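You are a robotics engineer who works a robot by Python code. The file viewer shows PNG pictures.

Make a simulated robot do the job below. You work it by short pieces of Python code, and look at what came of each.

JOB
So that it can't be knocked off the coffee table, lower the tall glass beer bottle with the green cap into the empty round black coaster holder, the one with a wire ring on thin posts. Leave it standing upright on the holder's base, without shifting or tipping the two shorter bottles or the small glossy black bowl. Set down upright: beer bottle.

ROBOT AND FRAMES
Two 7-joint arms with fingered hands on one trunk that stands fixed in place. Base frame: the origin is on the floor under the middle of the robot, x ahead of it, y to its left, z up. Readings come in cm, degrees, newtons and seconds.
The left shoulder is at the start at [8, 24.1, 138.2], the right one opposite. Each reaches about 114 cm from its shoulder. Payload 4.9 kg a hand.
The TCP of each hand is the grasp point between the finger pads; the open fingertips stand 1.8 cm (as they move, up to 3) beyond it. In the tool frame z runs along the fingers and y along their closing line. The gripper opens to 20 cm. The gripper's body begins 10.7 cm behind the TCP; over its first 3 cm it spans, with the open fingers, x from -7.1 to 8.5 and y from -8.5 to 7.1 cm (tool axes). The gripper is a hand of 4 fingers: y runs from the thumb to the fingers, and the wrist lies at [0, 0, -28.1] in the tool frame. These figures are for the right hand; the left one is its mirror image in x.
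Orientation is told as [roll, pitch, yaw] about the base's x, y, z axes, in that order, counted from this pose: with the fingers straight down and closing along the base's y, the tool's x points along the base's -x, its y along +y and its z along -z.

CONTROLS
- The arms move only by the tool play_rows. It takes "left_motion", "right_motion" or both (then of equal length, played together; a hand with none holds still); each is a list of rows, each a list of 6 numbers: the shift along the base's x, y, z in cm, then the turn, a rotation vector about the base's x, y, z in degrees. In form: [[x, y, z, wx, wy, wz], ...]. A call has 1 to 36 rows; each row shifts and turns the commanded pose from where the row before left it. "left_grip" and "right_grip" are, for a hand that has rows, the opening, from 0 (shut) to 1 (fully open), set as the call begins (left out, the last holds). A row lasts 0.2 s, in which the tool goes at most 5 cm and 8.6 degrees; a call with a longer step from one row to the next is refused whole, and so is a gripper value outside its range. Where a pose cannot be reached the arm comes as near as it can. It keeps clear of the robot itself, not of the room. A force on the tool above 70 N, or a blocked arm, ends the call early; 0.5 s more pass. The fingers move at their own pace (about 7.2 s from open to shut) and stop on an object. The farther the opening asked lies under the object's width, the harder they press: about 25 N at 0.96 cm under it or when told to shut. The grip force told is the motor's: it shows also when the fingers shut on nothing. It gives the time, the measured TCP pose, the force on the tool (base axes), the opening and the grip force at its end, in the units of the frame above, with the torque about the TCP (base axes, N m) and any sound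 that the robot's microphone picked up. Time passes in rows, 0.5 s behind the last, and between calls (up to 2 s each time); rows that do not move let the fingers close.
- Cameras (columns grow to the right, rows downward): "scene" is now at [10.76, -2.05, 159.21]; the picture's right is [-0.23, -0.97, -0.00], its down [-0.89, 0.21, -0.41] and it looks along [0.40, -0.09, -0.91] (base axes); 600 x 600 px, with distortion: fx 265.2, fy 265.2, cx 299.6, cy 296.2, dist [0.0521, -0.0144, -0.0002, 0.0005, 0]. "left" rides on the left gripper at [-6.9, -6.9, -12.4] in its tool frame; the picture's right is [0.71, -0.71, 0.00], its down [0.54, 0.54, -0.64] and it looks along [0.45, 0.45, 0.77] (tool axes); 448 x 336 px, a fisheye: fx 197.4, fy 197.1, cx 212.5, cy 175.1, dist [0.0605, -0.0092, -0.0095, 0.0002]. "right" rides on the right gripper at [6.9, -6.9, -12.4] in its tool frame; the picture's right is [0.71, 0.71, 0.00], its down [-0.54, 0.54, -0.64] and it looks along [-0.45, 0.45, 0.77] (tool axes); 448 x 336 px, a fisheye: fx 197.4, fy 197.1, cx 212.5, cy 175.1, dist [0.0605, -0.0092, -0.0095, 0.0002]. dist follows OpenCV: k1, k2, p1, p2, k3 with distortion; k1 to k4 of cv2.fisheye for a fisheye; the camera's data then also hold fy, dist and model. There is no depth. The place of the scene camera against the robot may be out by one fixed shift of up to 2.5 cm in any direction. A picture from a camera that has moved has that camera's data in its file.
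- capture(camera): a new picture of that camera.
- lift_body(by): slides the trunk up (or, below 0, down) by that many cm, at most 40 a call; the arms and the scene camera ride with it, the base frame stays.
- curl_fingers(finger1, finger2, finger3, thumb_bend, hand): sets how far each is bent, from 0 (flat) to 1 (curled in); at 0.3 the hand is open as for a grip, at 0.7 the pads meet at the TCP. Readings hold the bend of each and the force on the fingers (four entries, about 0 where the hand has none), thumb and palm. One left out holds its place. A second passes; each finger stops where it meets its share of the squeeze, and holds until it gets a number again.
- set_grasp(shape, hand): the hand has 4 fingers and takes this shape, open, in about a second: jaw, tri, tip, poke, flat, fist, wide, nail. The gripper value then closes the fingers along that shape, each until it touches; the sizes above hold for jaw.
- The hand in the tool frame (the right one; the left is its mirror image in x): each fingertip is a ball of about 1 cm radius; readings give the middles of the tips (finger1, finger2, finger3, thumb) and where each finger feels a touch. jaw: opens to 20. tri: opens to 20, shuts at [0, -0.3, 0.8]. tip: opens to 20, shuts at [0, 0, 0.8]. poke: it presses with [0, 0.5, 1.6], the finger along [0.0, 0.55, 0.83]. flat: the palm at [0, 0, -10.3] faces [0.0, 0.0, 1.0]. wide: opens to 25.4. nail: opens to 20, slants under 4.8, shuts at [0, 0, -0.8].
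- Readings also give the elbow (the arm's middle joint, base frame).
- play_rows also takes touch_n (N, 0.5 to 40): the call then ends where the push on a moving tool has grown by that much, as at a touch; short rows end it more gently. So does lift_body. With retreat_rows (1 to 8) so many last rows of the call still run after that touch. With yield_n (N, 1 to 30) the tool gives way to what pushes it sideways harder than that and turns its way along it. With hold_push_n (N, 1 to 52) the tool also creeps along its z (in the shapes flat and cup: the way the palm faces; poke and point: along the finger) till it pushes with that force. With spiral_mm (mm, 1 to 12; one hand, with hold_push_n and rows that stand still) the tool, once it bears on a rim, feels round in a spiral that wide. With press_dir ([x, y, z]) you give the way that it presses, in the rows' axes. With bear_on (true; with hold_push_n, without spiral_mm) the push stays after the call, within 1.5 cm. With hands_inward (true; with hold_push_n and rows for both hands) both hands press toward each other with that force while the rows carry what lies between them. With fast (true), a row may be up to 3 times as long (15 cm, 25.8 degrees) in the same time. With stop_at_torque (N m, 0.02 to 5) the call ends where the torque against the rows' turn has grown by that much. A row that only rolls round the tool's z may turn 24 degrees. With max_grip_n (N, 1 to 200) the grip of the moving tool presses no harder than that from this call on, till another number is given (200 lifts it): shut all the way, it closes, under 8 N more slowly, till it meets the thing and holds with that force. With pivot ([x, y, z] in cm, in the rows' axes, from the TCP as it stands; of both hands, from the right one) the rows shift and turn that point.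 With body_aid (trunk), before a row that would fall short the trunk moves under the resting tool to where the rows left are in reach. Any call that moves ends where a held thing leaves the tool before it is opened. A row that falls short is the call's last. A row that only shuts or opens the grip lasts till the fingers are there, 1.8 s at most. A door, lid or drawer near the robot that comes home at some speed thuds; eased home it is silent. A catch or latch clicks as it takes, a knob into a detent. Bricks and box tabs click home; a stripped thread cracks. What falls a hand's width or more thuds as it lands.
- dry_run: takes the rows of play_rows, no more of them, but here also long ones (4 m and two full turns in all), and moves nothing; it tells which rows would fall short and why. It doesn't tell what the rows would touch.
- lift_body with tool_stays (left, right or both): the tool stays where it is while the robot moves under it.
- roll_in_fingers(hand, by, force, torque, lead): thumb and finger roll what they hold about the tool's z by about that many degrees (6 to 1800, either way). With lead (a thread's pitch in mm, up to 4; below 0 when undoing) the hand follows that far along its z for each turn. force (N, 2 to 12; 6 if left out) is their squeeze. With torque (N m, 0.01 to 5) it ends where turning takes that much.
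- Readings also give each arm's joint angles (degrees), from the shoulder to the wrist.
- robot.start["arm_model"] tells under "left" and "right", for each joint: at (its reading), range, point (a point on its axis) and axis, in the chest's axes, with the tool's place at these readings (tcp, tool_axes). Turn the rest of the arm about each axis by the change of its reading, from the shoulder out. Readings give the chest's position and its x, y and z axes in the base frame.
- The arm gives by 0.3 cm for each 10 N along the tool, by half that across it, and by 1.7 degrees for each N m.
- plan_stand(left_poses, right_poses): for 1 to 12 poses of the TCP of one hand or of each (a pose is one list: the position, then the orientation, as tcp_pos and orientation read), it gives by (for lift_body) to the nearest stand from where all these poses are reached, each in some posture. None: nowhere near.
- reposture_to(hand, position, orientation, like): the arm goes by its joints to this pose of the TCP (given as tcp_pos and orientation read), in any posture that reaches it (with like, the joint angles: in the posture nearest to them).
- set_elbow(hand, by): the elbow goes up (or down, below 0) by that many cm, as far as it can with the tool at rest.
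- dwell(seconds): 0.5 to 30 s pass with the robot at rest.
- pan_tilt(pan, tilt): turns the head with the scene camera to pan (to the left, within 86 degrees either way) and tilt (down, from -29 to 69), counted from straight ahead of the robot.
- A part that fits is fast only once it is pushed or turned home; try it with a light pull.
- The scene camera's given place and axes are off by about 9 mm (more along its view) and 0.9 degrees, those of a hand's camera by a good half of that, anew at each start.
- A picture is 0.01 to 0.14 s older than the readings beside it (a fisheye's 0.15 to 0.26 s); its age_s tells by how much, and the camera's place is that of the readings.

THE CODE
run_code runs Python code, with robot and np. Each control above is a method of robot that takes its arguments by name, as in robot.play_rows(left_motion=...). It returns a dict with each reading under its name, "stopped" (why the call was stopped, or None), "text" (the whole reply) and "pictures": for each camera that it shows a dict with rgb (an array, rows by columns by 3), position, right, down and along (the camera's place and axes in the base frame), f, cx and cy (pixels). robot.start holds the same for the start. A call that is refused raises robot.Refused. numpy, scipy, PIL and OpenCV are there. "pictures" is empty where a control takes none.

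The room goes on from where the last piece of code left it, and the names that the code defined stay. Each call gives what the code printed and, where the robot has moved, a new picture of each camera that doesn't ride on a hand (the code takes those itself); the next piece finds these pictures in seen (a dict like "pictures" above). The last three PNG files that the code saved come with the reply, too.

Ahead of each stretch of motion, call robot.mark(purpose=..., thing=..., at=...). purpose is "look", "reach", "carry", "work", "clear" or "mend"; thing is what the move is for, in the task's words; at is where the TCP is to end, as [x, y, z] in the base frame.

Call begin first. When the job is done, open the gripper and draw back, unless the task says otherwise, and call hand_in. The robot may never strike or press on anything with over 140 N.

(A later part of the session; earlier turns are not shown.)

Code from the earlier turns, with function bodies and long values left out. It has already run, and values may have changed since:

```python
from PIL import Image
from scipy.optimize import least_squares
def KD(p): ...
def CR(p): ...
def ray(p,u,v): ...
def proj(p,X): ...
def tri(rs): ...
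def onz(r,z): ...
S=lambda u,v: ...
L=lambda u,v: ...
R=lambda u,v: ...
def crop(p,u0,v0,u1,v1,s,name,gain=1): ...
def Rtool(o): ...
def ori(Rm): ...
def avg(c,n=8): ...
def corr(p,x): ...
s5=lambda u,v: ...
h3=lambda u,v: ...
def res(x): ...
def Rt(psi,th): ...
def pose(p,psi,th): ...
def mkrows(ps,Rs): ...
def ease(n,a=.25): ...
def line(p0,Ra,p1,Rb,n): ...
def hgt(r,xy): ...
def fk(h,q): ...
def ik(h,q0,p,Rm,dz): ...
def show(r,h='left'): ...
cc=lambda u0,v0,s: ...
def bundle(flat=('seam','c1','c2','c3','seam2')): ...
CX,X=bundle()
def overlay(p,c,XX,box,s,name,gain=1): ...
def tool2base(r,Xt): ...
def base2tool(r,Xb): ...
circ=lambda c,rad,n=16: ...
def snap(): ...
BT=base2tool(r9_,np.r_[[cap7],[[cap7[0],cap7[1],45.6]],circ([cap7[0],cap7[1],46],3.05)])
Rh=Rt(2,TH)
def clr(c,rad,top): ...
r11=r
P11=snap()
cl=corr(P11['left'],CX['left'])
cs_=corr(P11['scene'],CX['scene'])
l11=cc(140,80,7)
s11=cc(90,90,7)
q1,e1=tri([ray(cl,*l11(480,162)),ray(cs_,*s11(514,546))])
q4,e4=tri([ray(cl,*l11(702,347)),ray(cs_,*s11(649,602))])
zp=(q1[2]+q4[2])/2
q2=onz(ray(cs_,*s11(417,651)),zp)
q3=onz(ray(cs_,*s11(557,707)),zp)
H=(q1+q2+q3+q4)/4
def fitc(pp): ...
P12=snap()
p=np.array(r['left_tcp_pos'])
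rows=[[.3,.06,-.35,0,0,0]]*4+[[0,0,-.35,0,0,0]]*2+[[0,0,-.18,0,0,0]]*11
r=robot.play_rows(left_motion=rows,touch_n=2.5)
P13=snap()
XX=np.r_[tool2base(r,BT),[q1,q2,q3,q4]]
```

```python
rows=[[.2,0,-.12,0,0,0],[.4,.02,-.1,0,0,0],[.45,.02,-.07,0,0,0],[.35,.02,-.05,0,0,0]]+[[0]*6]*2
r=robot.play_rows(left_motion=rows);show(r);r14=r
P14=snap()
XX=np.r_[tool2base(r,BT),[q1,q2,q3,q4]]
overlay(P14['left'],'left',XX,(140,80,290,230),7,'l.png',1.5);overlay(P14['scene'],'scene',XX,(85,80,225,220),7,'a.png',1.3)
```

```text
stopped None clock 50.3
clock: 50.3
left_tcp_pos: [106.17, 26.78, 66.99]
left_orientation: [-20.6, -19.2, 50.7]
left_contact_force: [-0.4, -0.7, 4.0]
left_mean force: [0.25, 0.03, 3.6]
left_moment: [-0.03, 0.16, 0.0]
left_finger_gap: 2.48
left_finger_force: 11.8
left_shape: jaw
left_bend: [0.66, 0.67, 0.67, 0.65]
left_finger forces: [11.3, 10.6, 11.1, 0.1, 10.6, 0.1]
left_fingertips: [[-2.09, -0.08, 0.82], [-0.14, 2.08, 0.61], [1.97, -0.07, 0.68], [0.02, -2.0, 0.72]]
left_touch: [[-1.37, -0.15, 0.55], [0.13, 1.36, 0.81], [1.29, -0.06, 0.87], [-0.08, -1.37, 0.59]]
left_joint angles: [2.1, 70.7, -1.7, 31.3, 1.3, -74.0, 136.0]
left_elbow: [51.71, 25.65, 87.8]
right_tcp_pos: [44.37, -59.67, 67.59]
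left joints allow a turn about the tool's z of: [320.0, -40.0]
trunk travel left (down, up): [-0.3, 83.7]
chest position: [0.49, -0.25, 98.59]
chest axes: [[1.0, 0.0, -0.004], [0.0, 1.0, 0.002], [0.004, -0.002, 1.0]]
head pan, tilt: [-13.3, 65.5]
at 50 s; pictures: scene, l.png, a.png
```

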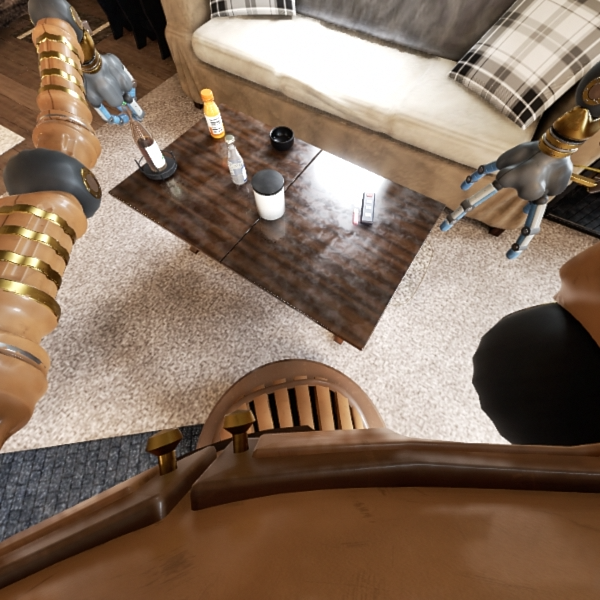

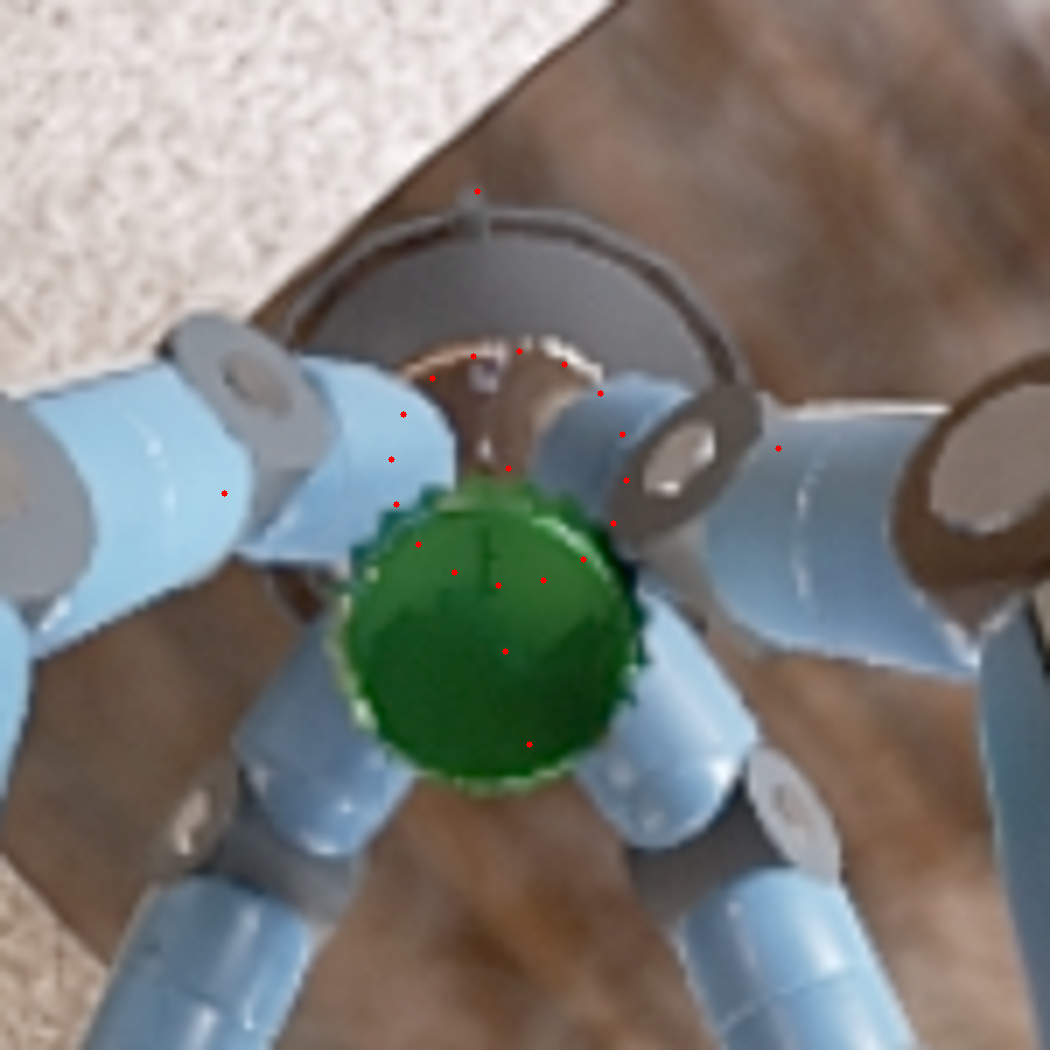

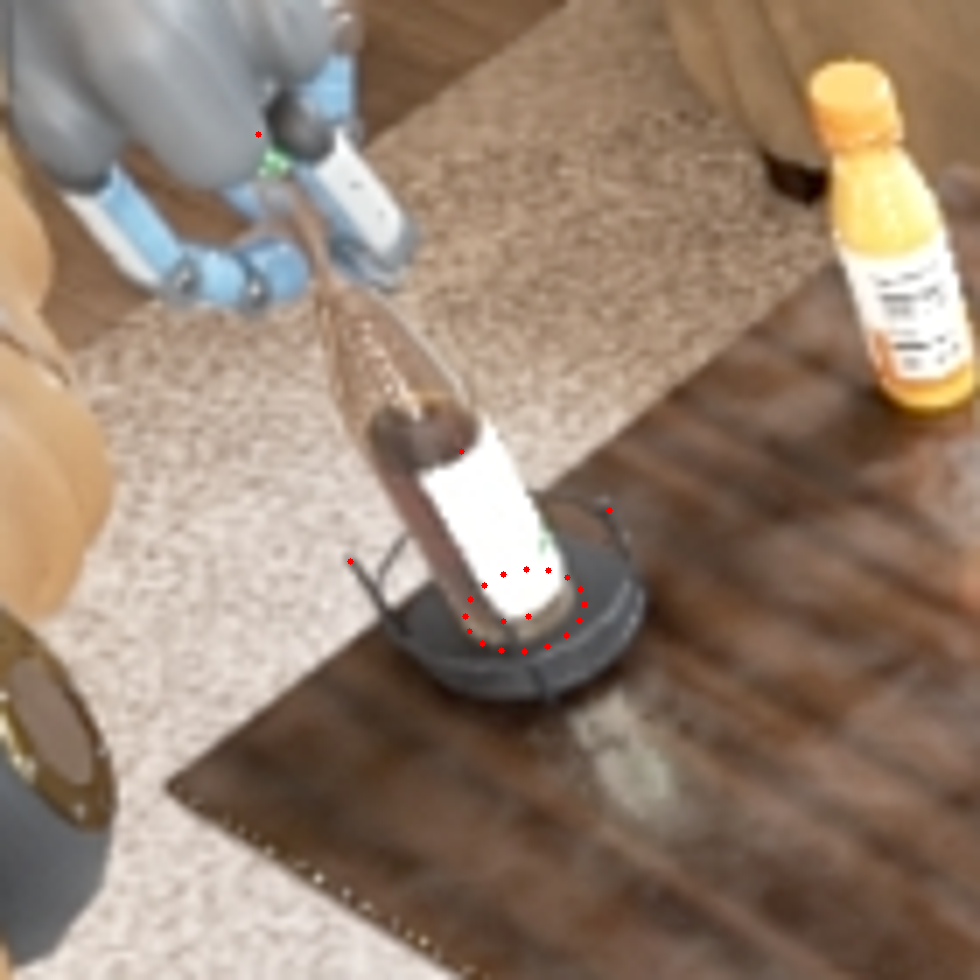

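```python
p=np.array(r14['left_tcp_pos']);pe=p+[-13,0,19]
robot.mark(purpose='clear',thing='beer bottle',at=[float(v) for v in pe])
r=robot.play_rows(left_motion=[[0]*6]*2,left_grip=0.65);print(r['clock'],r['left_finger_gap'],r['stopped'])
if r['left_finger_gap']<7.0:
    r=robot.play_rows(left_motion=[[0]*6]*max(1,int((7.0-r['left_finger_gap'])/.56)-1));print(r['clock'],r['left_finger_gap'])
assert r['left_finger_gap']>=6.5 and max(r['left_finger forces'])<0.5
r=robot.play_rows(left_motion=line(p,Rh,pe,Rh,12));show(r)
P15=snap()
Image.fromarray(P15['left']['rgb']).resize((1344,1008),Image.BICUBIC).save('l.png')
overlay(P15['scene'],'scene',[[106.6,26.9,69.4],[106.6,26.9,46.4],q1,q2,q3,q4]+[X[n] for n in ('red','btn','bowl','jar','smallcap')],(90,70,400,250),4,'a.png',1.2)
```

```text
54.3 12.89 None
stopped None clock 57.9
clock: 57.9
left_tcp_pos: [93.44, 26.83, 85.74]
left_orientation: [-20.4, -19.4, 50.7]
left_contact_force: [0.1, -0.9, 0.6]
left_moment: [-0.02, 0.01, -0.01]
left_finger_gap: 12.89
left_finger_force: 0.0
left_shape: jaw
left_bend: [0.44, 0.44, 0.44, 0.44]
left_finger forces: [0.0, 0.1, 0.1, 0.0, 0.0, 0.1]
left_fingertips: [[-7.42, -0.05, 0.84], [-0.01, 7.39, 0.79], [7.44, 0.04, 0.79], [-0.05, -7.44, 0.74]]
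left_joint angles: [2.7, 63.4, -1.2, 76.1, 1.0, -111.4, 135.9]
left_elbow: [49.86, 26.0, 82.13]
right_tcp_pos: [44.38, -59.67, 67.6]
left joints allow a turn about the tool's z of: [340.0, -70.0]
trunk travel left (down, up): [-0.3, 83.7]
chest position: [0.5, -0.24, 98.58]
chest axes: [[1.0, 0.0, -0.0041], [0.0, 1.0, 0.0019], [0.0041, -0.0019, 1.0]]
head pan, tilt: [-13.3, 65.5]
at 58 s; pictures: scene, l.png, a.png
```

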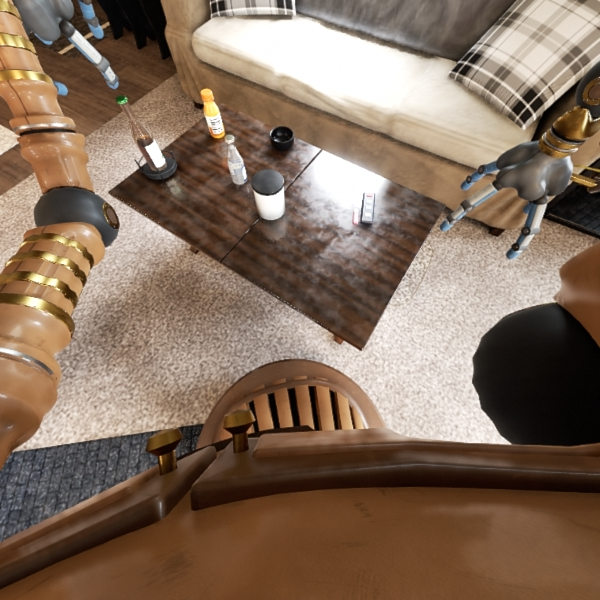

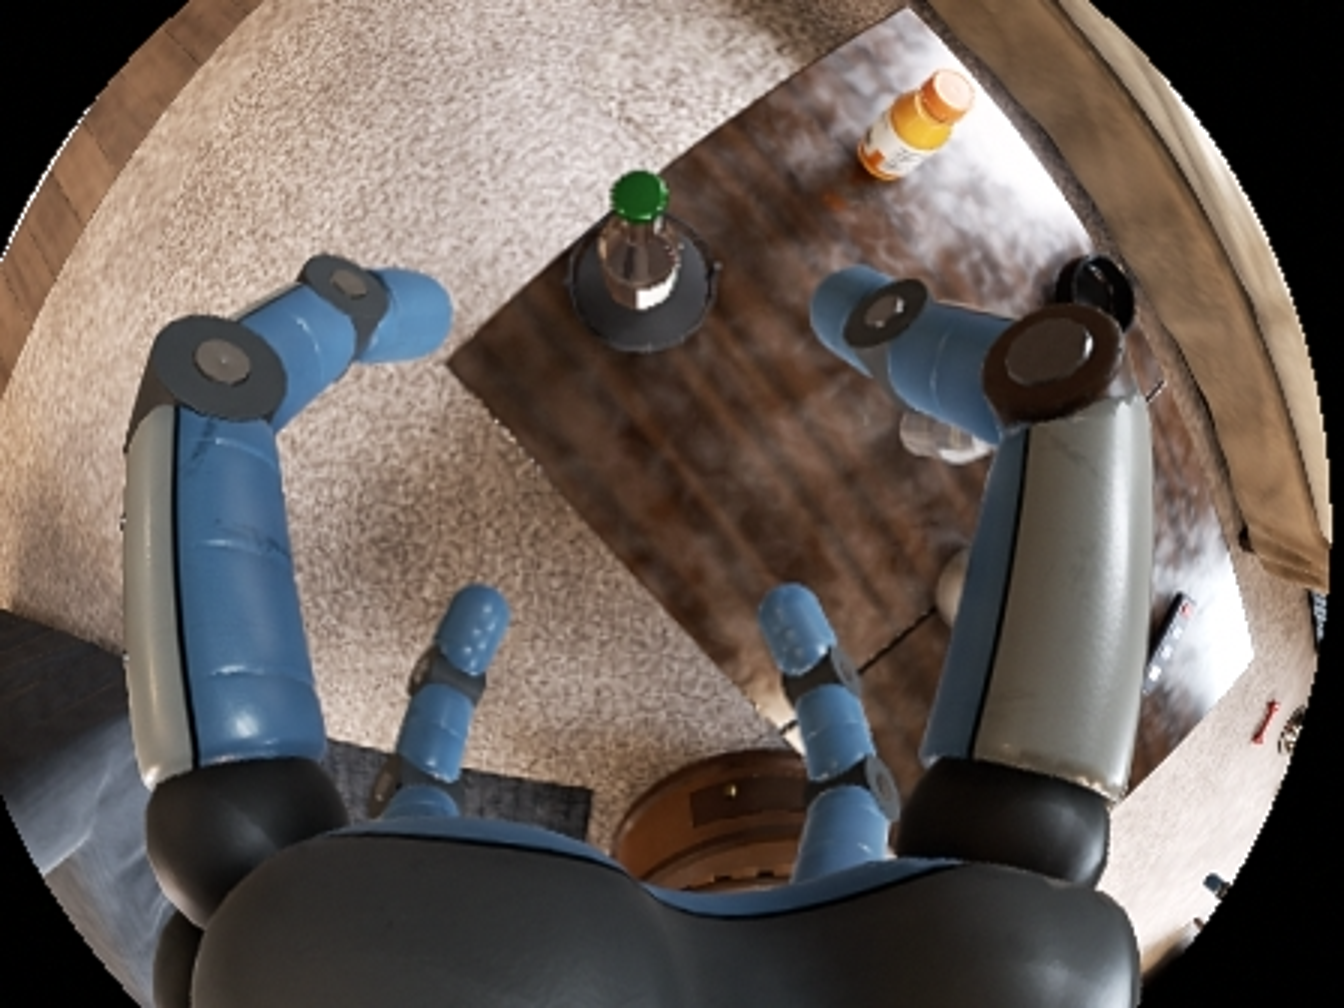

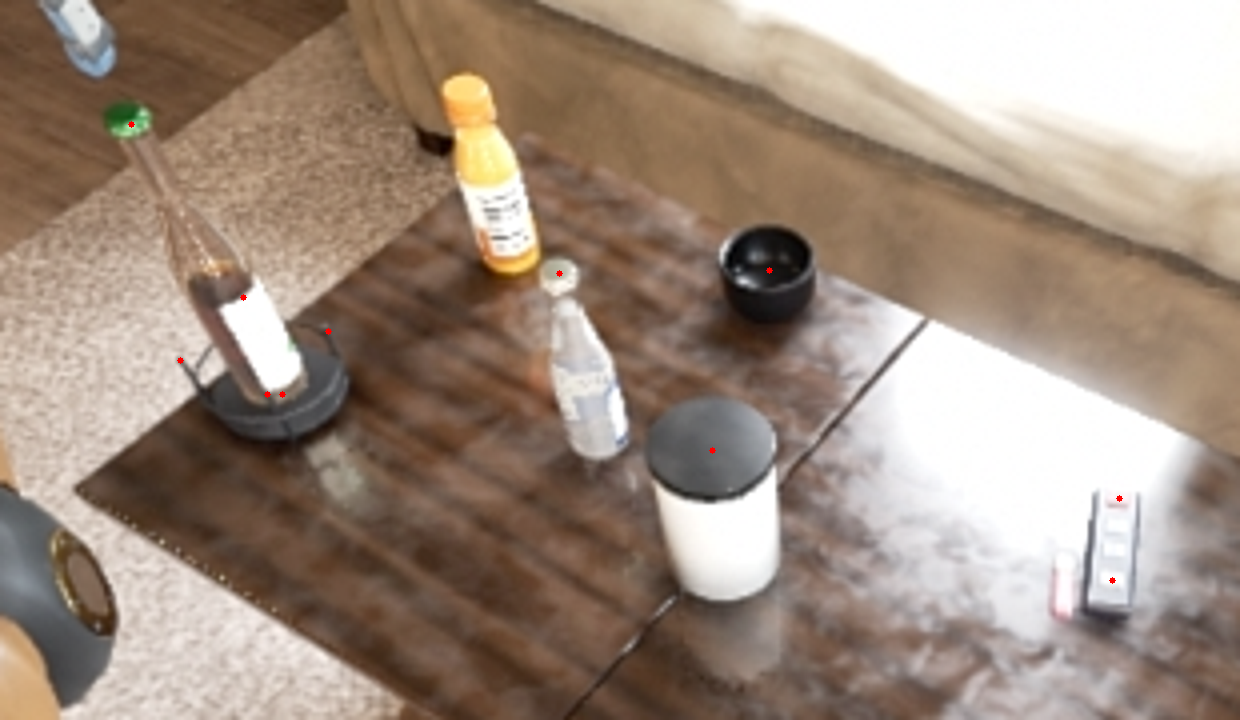

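Request:
hand_in()

```text
Handed in.
```

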